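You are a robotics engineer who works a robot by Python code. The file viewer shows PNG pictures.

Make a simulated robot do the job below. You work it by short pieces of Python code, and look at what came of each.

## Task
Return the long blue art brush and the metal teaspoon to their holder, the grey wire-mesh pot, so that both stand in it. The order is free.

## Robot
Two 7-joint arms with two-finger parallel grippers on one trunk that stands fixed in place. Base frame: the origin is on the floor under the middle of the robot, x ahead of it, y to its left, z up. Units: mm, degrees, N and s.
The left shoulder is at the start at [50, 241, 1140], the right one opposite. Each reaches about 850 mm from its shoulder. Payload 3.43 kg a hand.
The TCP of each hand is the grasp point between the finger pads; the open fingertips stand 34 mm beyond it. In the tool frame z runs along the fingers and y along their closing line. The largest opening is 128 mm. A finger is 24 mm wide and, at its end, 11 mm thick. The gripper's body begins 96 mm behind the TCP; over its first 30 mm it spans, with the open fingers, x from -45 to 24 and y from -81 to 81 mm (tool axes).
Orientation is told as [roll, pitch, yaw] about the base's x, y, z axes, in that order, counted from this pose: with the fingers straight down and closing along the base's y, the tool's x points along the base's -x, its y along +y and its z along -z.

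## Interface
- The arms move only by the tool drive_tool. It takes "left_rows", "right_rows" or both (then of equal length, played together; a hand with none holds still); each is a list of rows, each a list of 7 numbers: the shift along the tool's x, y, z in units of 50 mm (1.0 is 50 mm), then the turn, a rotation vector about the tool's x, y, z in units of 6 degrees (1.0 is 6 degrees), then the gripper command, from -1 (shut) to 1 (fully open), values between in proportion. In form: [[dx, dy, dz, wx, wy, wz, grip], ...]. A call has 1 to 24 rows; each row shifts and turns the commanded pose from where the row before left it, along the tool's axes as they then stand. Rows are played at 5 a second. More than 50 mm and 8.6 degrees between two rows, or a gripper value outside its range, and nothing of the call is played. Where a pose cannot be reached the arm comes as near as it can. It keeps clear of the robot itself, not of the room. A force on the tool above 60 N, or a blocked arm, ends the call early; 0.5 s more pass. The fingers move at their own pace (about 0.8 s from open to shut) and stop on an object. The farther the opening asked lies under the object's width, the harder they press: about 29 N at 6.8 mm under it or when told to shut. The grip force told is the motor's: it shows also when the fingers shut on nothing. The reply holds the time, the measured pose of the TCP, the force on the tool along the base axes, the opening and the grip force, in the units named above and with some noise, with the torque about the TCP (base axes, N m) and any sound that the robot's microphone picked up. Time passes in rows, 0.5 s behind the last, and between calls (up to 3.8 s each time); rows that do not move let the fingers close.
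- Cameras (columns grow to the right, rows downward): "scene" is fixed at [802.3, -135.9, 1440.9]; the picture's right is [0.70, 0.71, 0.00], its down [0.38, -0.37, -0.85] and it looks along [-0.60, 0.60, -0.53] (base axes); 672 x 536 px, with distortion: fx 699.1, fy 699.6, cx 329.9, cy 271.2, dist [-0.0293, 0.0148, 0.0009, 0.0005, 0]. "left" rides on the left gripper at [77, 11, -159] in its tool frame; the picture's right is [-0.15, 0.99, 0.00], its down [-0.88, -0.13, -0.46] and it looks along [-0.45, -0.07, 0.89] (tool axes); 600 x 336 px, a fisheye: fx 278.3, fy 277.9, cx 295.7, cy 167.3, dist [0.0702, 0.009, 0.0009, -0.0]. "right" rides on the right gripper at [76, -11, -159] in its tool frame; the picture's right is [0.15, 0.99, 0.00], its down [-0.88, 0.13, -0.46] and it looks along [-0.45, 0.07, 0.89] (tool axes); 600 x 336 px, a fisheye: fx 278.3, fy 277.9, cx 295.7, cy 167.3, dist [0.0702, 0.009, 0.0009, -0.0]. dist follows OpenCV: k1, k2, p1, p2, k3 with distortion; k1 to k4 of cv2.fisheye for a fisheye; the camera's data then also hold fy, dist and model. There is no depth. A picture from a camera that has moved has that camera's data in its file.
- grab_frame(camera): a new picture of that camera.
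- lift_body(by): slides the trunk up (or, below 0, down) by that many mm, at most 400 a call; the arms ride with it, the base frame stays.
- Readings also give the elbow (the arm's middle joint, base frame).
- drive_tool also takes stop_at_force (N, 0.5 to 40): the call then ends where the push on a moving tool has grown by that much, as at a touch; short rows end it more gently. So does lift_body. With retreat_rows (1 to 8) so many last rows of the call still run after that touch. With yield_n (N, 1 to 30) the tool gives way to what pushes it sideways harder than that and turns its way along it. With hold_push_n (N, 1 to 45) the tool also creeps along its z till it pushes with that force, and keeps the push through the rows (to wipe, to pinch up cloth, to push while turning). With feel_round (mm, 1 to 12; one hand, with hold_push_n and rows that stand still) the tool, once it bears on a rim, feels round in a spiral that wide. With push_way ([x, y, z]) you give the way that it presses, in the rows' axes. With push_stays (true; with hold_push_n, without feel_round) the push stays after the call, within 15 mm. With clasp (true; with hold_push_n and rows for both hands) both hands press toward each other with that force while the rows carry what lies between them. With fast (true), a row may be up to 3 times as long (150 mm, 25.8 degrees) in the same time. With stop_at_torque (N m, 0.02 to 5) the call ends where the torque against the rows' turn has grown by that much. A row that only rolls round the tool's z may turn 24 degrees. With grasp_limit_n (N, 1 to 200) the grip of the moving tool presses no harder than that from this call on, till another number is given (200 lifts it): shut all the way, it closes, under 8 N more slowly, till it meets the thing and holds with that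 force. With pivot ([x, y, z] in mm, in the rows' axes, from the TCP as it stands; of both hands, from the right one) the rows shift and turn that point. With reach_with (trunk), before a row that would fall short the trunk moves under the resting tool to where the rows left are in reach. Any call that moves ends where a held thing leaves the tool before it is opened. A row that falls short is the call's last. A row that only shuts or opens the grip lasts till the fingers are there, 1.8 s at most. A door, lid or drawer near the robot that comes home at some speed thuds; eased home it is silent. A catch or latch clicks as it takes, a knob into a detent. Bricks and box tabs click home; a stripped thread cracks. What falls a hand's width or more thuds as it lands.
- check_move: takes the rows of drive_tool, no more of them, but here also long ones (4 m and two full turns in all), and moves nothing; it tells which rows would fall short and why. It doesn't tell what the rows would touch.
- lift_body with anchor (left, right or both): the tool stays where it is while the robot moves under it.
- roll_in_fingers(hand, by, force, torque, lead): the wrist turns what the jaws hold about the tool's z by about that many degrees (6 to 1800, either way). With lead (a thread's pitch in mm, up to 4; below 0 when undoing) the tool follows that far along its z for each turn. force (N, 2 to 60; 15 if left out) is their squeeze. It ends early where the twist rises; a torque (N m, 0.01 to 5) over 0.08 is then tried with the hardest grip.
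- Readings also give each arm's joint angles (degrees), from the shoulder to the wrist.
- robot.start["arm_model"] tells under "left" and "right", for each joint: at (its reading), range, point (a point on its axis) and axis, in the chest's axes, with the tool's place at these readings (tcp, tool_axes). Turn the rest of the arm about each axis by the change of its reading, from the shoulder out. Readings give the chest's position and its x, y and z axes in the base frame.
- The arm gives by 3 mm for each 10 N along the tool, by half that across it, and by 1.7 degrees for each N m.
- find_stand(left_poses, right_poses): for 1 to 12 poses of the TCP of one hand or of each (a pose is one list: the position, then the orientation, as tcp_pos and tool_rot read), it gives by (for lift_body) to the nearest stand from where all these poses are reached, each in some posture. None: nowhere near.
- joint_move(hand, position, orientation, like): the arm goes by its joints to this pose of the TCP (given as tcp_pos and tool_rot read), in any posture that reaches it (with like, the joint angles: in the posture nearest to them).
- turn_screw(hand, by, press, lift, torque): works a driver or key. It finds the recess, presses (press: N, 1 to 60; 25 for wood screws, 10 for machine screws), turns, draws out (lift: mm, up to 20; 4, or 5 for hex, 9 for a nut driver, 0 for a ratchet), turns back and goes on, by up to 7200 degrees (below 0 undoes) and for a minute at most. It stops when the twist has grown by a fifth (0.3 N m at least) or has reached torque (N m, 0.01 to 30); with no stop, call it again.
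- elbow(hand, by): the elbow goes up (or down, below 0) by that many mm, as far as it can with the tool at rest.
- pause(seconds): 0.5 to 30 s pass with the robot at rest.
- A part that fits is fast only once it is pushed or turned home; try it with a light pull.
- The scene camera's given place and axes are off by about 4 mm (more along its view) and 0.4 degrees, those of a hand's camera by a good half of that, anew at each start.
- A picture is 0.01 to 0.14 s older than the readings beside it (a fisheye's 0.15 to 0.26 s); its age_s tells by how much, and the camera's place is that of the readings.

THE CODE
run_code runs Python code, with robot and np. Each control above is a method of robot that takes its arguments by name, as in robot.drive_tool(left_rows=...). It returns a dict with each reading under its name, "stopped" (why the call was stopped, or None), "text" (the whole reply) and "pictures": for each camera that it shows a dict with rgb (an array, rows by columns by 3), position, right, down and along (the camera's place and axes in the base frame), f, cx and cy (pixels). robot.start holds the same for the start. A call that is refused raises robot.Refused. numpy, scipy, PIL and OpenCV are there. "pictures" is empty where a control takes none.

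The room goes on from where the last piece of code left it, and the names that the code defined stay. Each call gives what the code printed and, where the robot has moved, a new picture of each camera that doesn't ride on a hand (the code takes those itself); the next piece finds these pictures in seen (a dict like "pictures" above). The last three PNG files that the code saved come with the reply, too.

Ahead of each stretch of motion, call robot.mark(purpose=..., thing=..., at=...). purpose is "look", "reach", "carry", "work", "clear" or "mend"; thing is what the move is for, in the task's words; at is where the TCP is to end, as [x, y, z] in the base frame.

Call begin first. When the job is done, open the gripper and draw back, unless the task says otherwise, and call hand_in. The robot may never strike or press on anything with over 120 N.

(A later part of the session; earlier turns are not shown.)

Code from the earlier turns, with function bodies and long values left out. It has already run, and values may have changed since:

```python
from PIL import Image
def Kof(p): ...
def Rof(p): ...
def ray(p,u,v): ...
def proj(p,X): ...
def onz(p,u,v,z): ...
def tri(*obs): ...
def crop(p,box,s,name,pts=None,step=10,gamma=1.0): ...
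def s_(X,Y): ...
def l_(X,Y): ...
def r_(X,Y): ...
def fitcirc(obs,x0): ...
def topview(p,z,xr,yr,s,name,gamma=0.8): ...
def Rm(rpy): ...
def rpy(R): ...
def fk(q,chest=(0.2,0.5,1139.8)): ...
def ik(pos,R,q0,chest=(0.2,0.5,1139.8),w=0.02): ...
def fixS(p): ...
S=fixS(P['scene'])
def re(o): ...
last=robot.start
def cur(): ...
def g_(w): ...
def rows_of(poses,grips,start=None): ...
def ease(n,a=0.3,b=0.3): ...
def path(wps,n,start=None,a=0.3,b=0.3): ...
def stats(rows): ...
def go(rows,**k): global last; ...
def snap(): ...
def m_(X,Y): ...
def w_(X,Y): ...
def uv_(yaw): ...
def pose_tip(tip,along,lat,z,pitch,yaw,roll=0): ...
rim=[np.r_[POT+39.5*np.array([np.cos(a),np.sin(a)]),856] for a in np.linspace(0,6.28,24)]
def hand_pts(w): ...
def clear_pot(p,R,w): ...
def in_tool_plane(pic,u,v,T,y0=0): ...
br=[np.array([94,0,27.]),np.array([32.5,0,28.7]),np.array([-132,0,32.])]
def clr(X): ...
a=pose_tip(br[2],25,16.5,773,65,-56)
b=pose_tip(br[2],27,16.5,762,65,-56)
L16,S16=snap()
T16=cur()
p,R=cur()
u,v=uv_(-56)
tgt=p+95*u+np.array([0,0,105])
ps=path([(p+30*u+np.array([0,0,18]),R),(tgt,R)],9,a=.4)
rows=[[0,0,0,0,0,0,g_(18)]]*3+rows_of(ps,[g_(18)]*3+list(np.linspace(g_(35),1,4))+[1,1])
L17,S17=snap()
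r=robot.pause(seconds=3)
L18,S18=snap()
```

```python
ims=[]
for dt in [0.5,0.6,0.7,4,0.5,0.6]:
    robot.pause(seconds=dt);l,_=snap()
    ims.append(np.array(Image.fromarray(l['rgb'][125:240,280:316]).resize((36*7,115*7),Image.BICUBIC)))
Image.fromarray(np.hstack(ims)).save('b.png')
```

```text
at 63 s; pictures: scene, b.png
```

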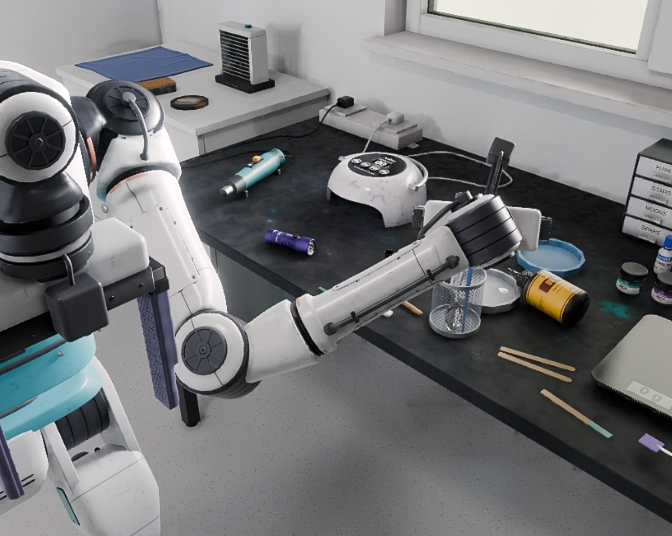

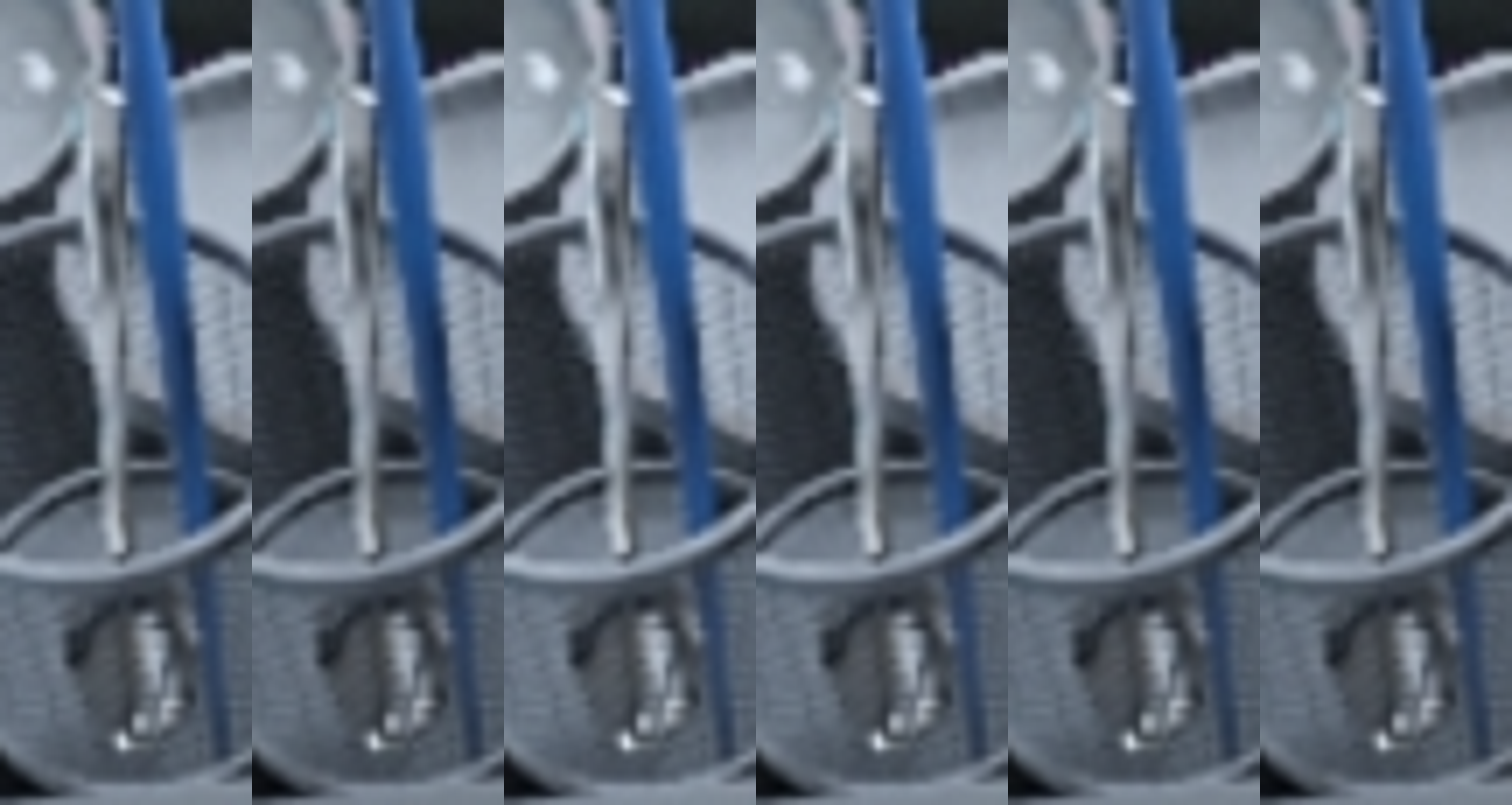

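Request:
hand_in()

```text
Handed in.
```

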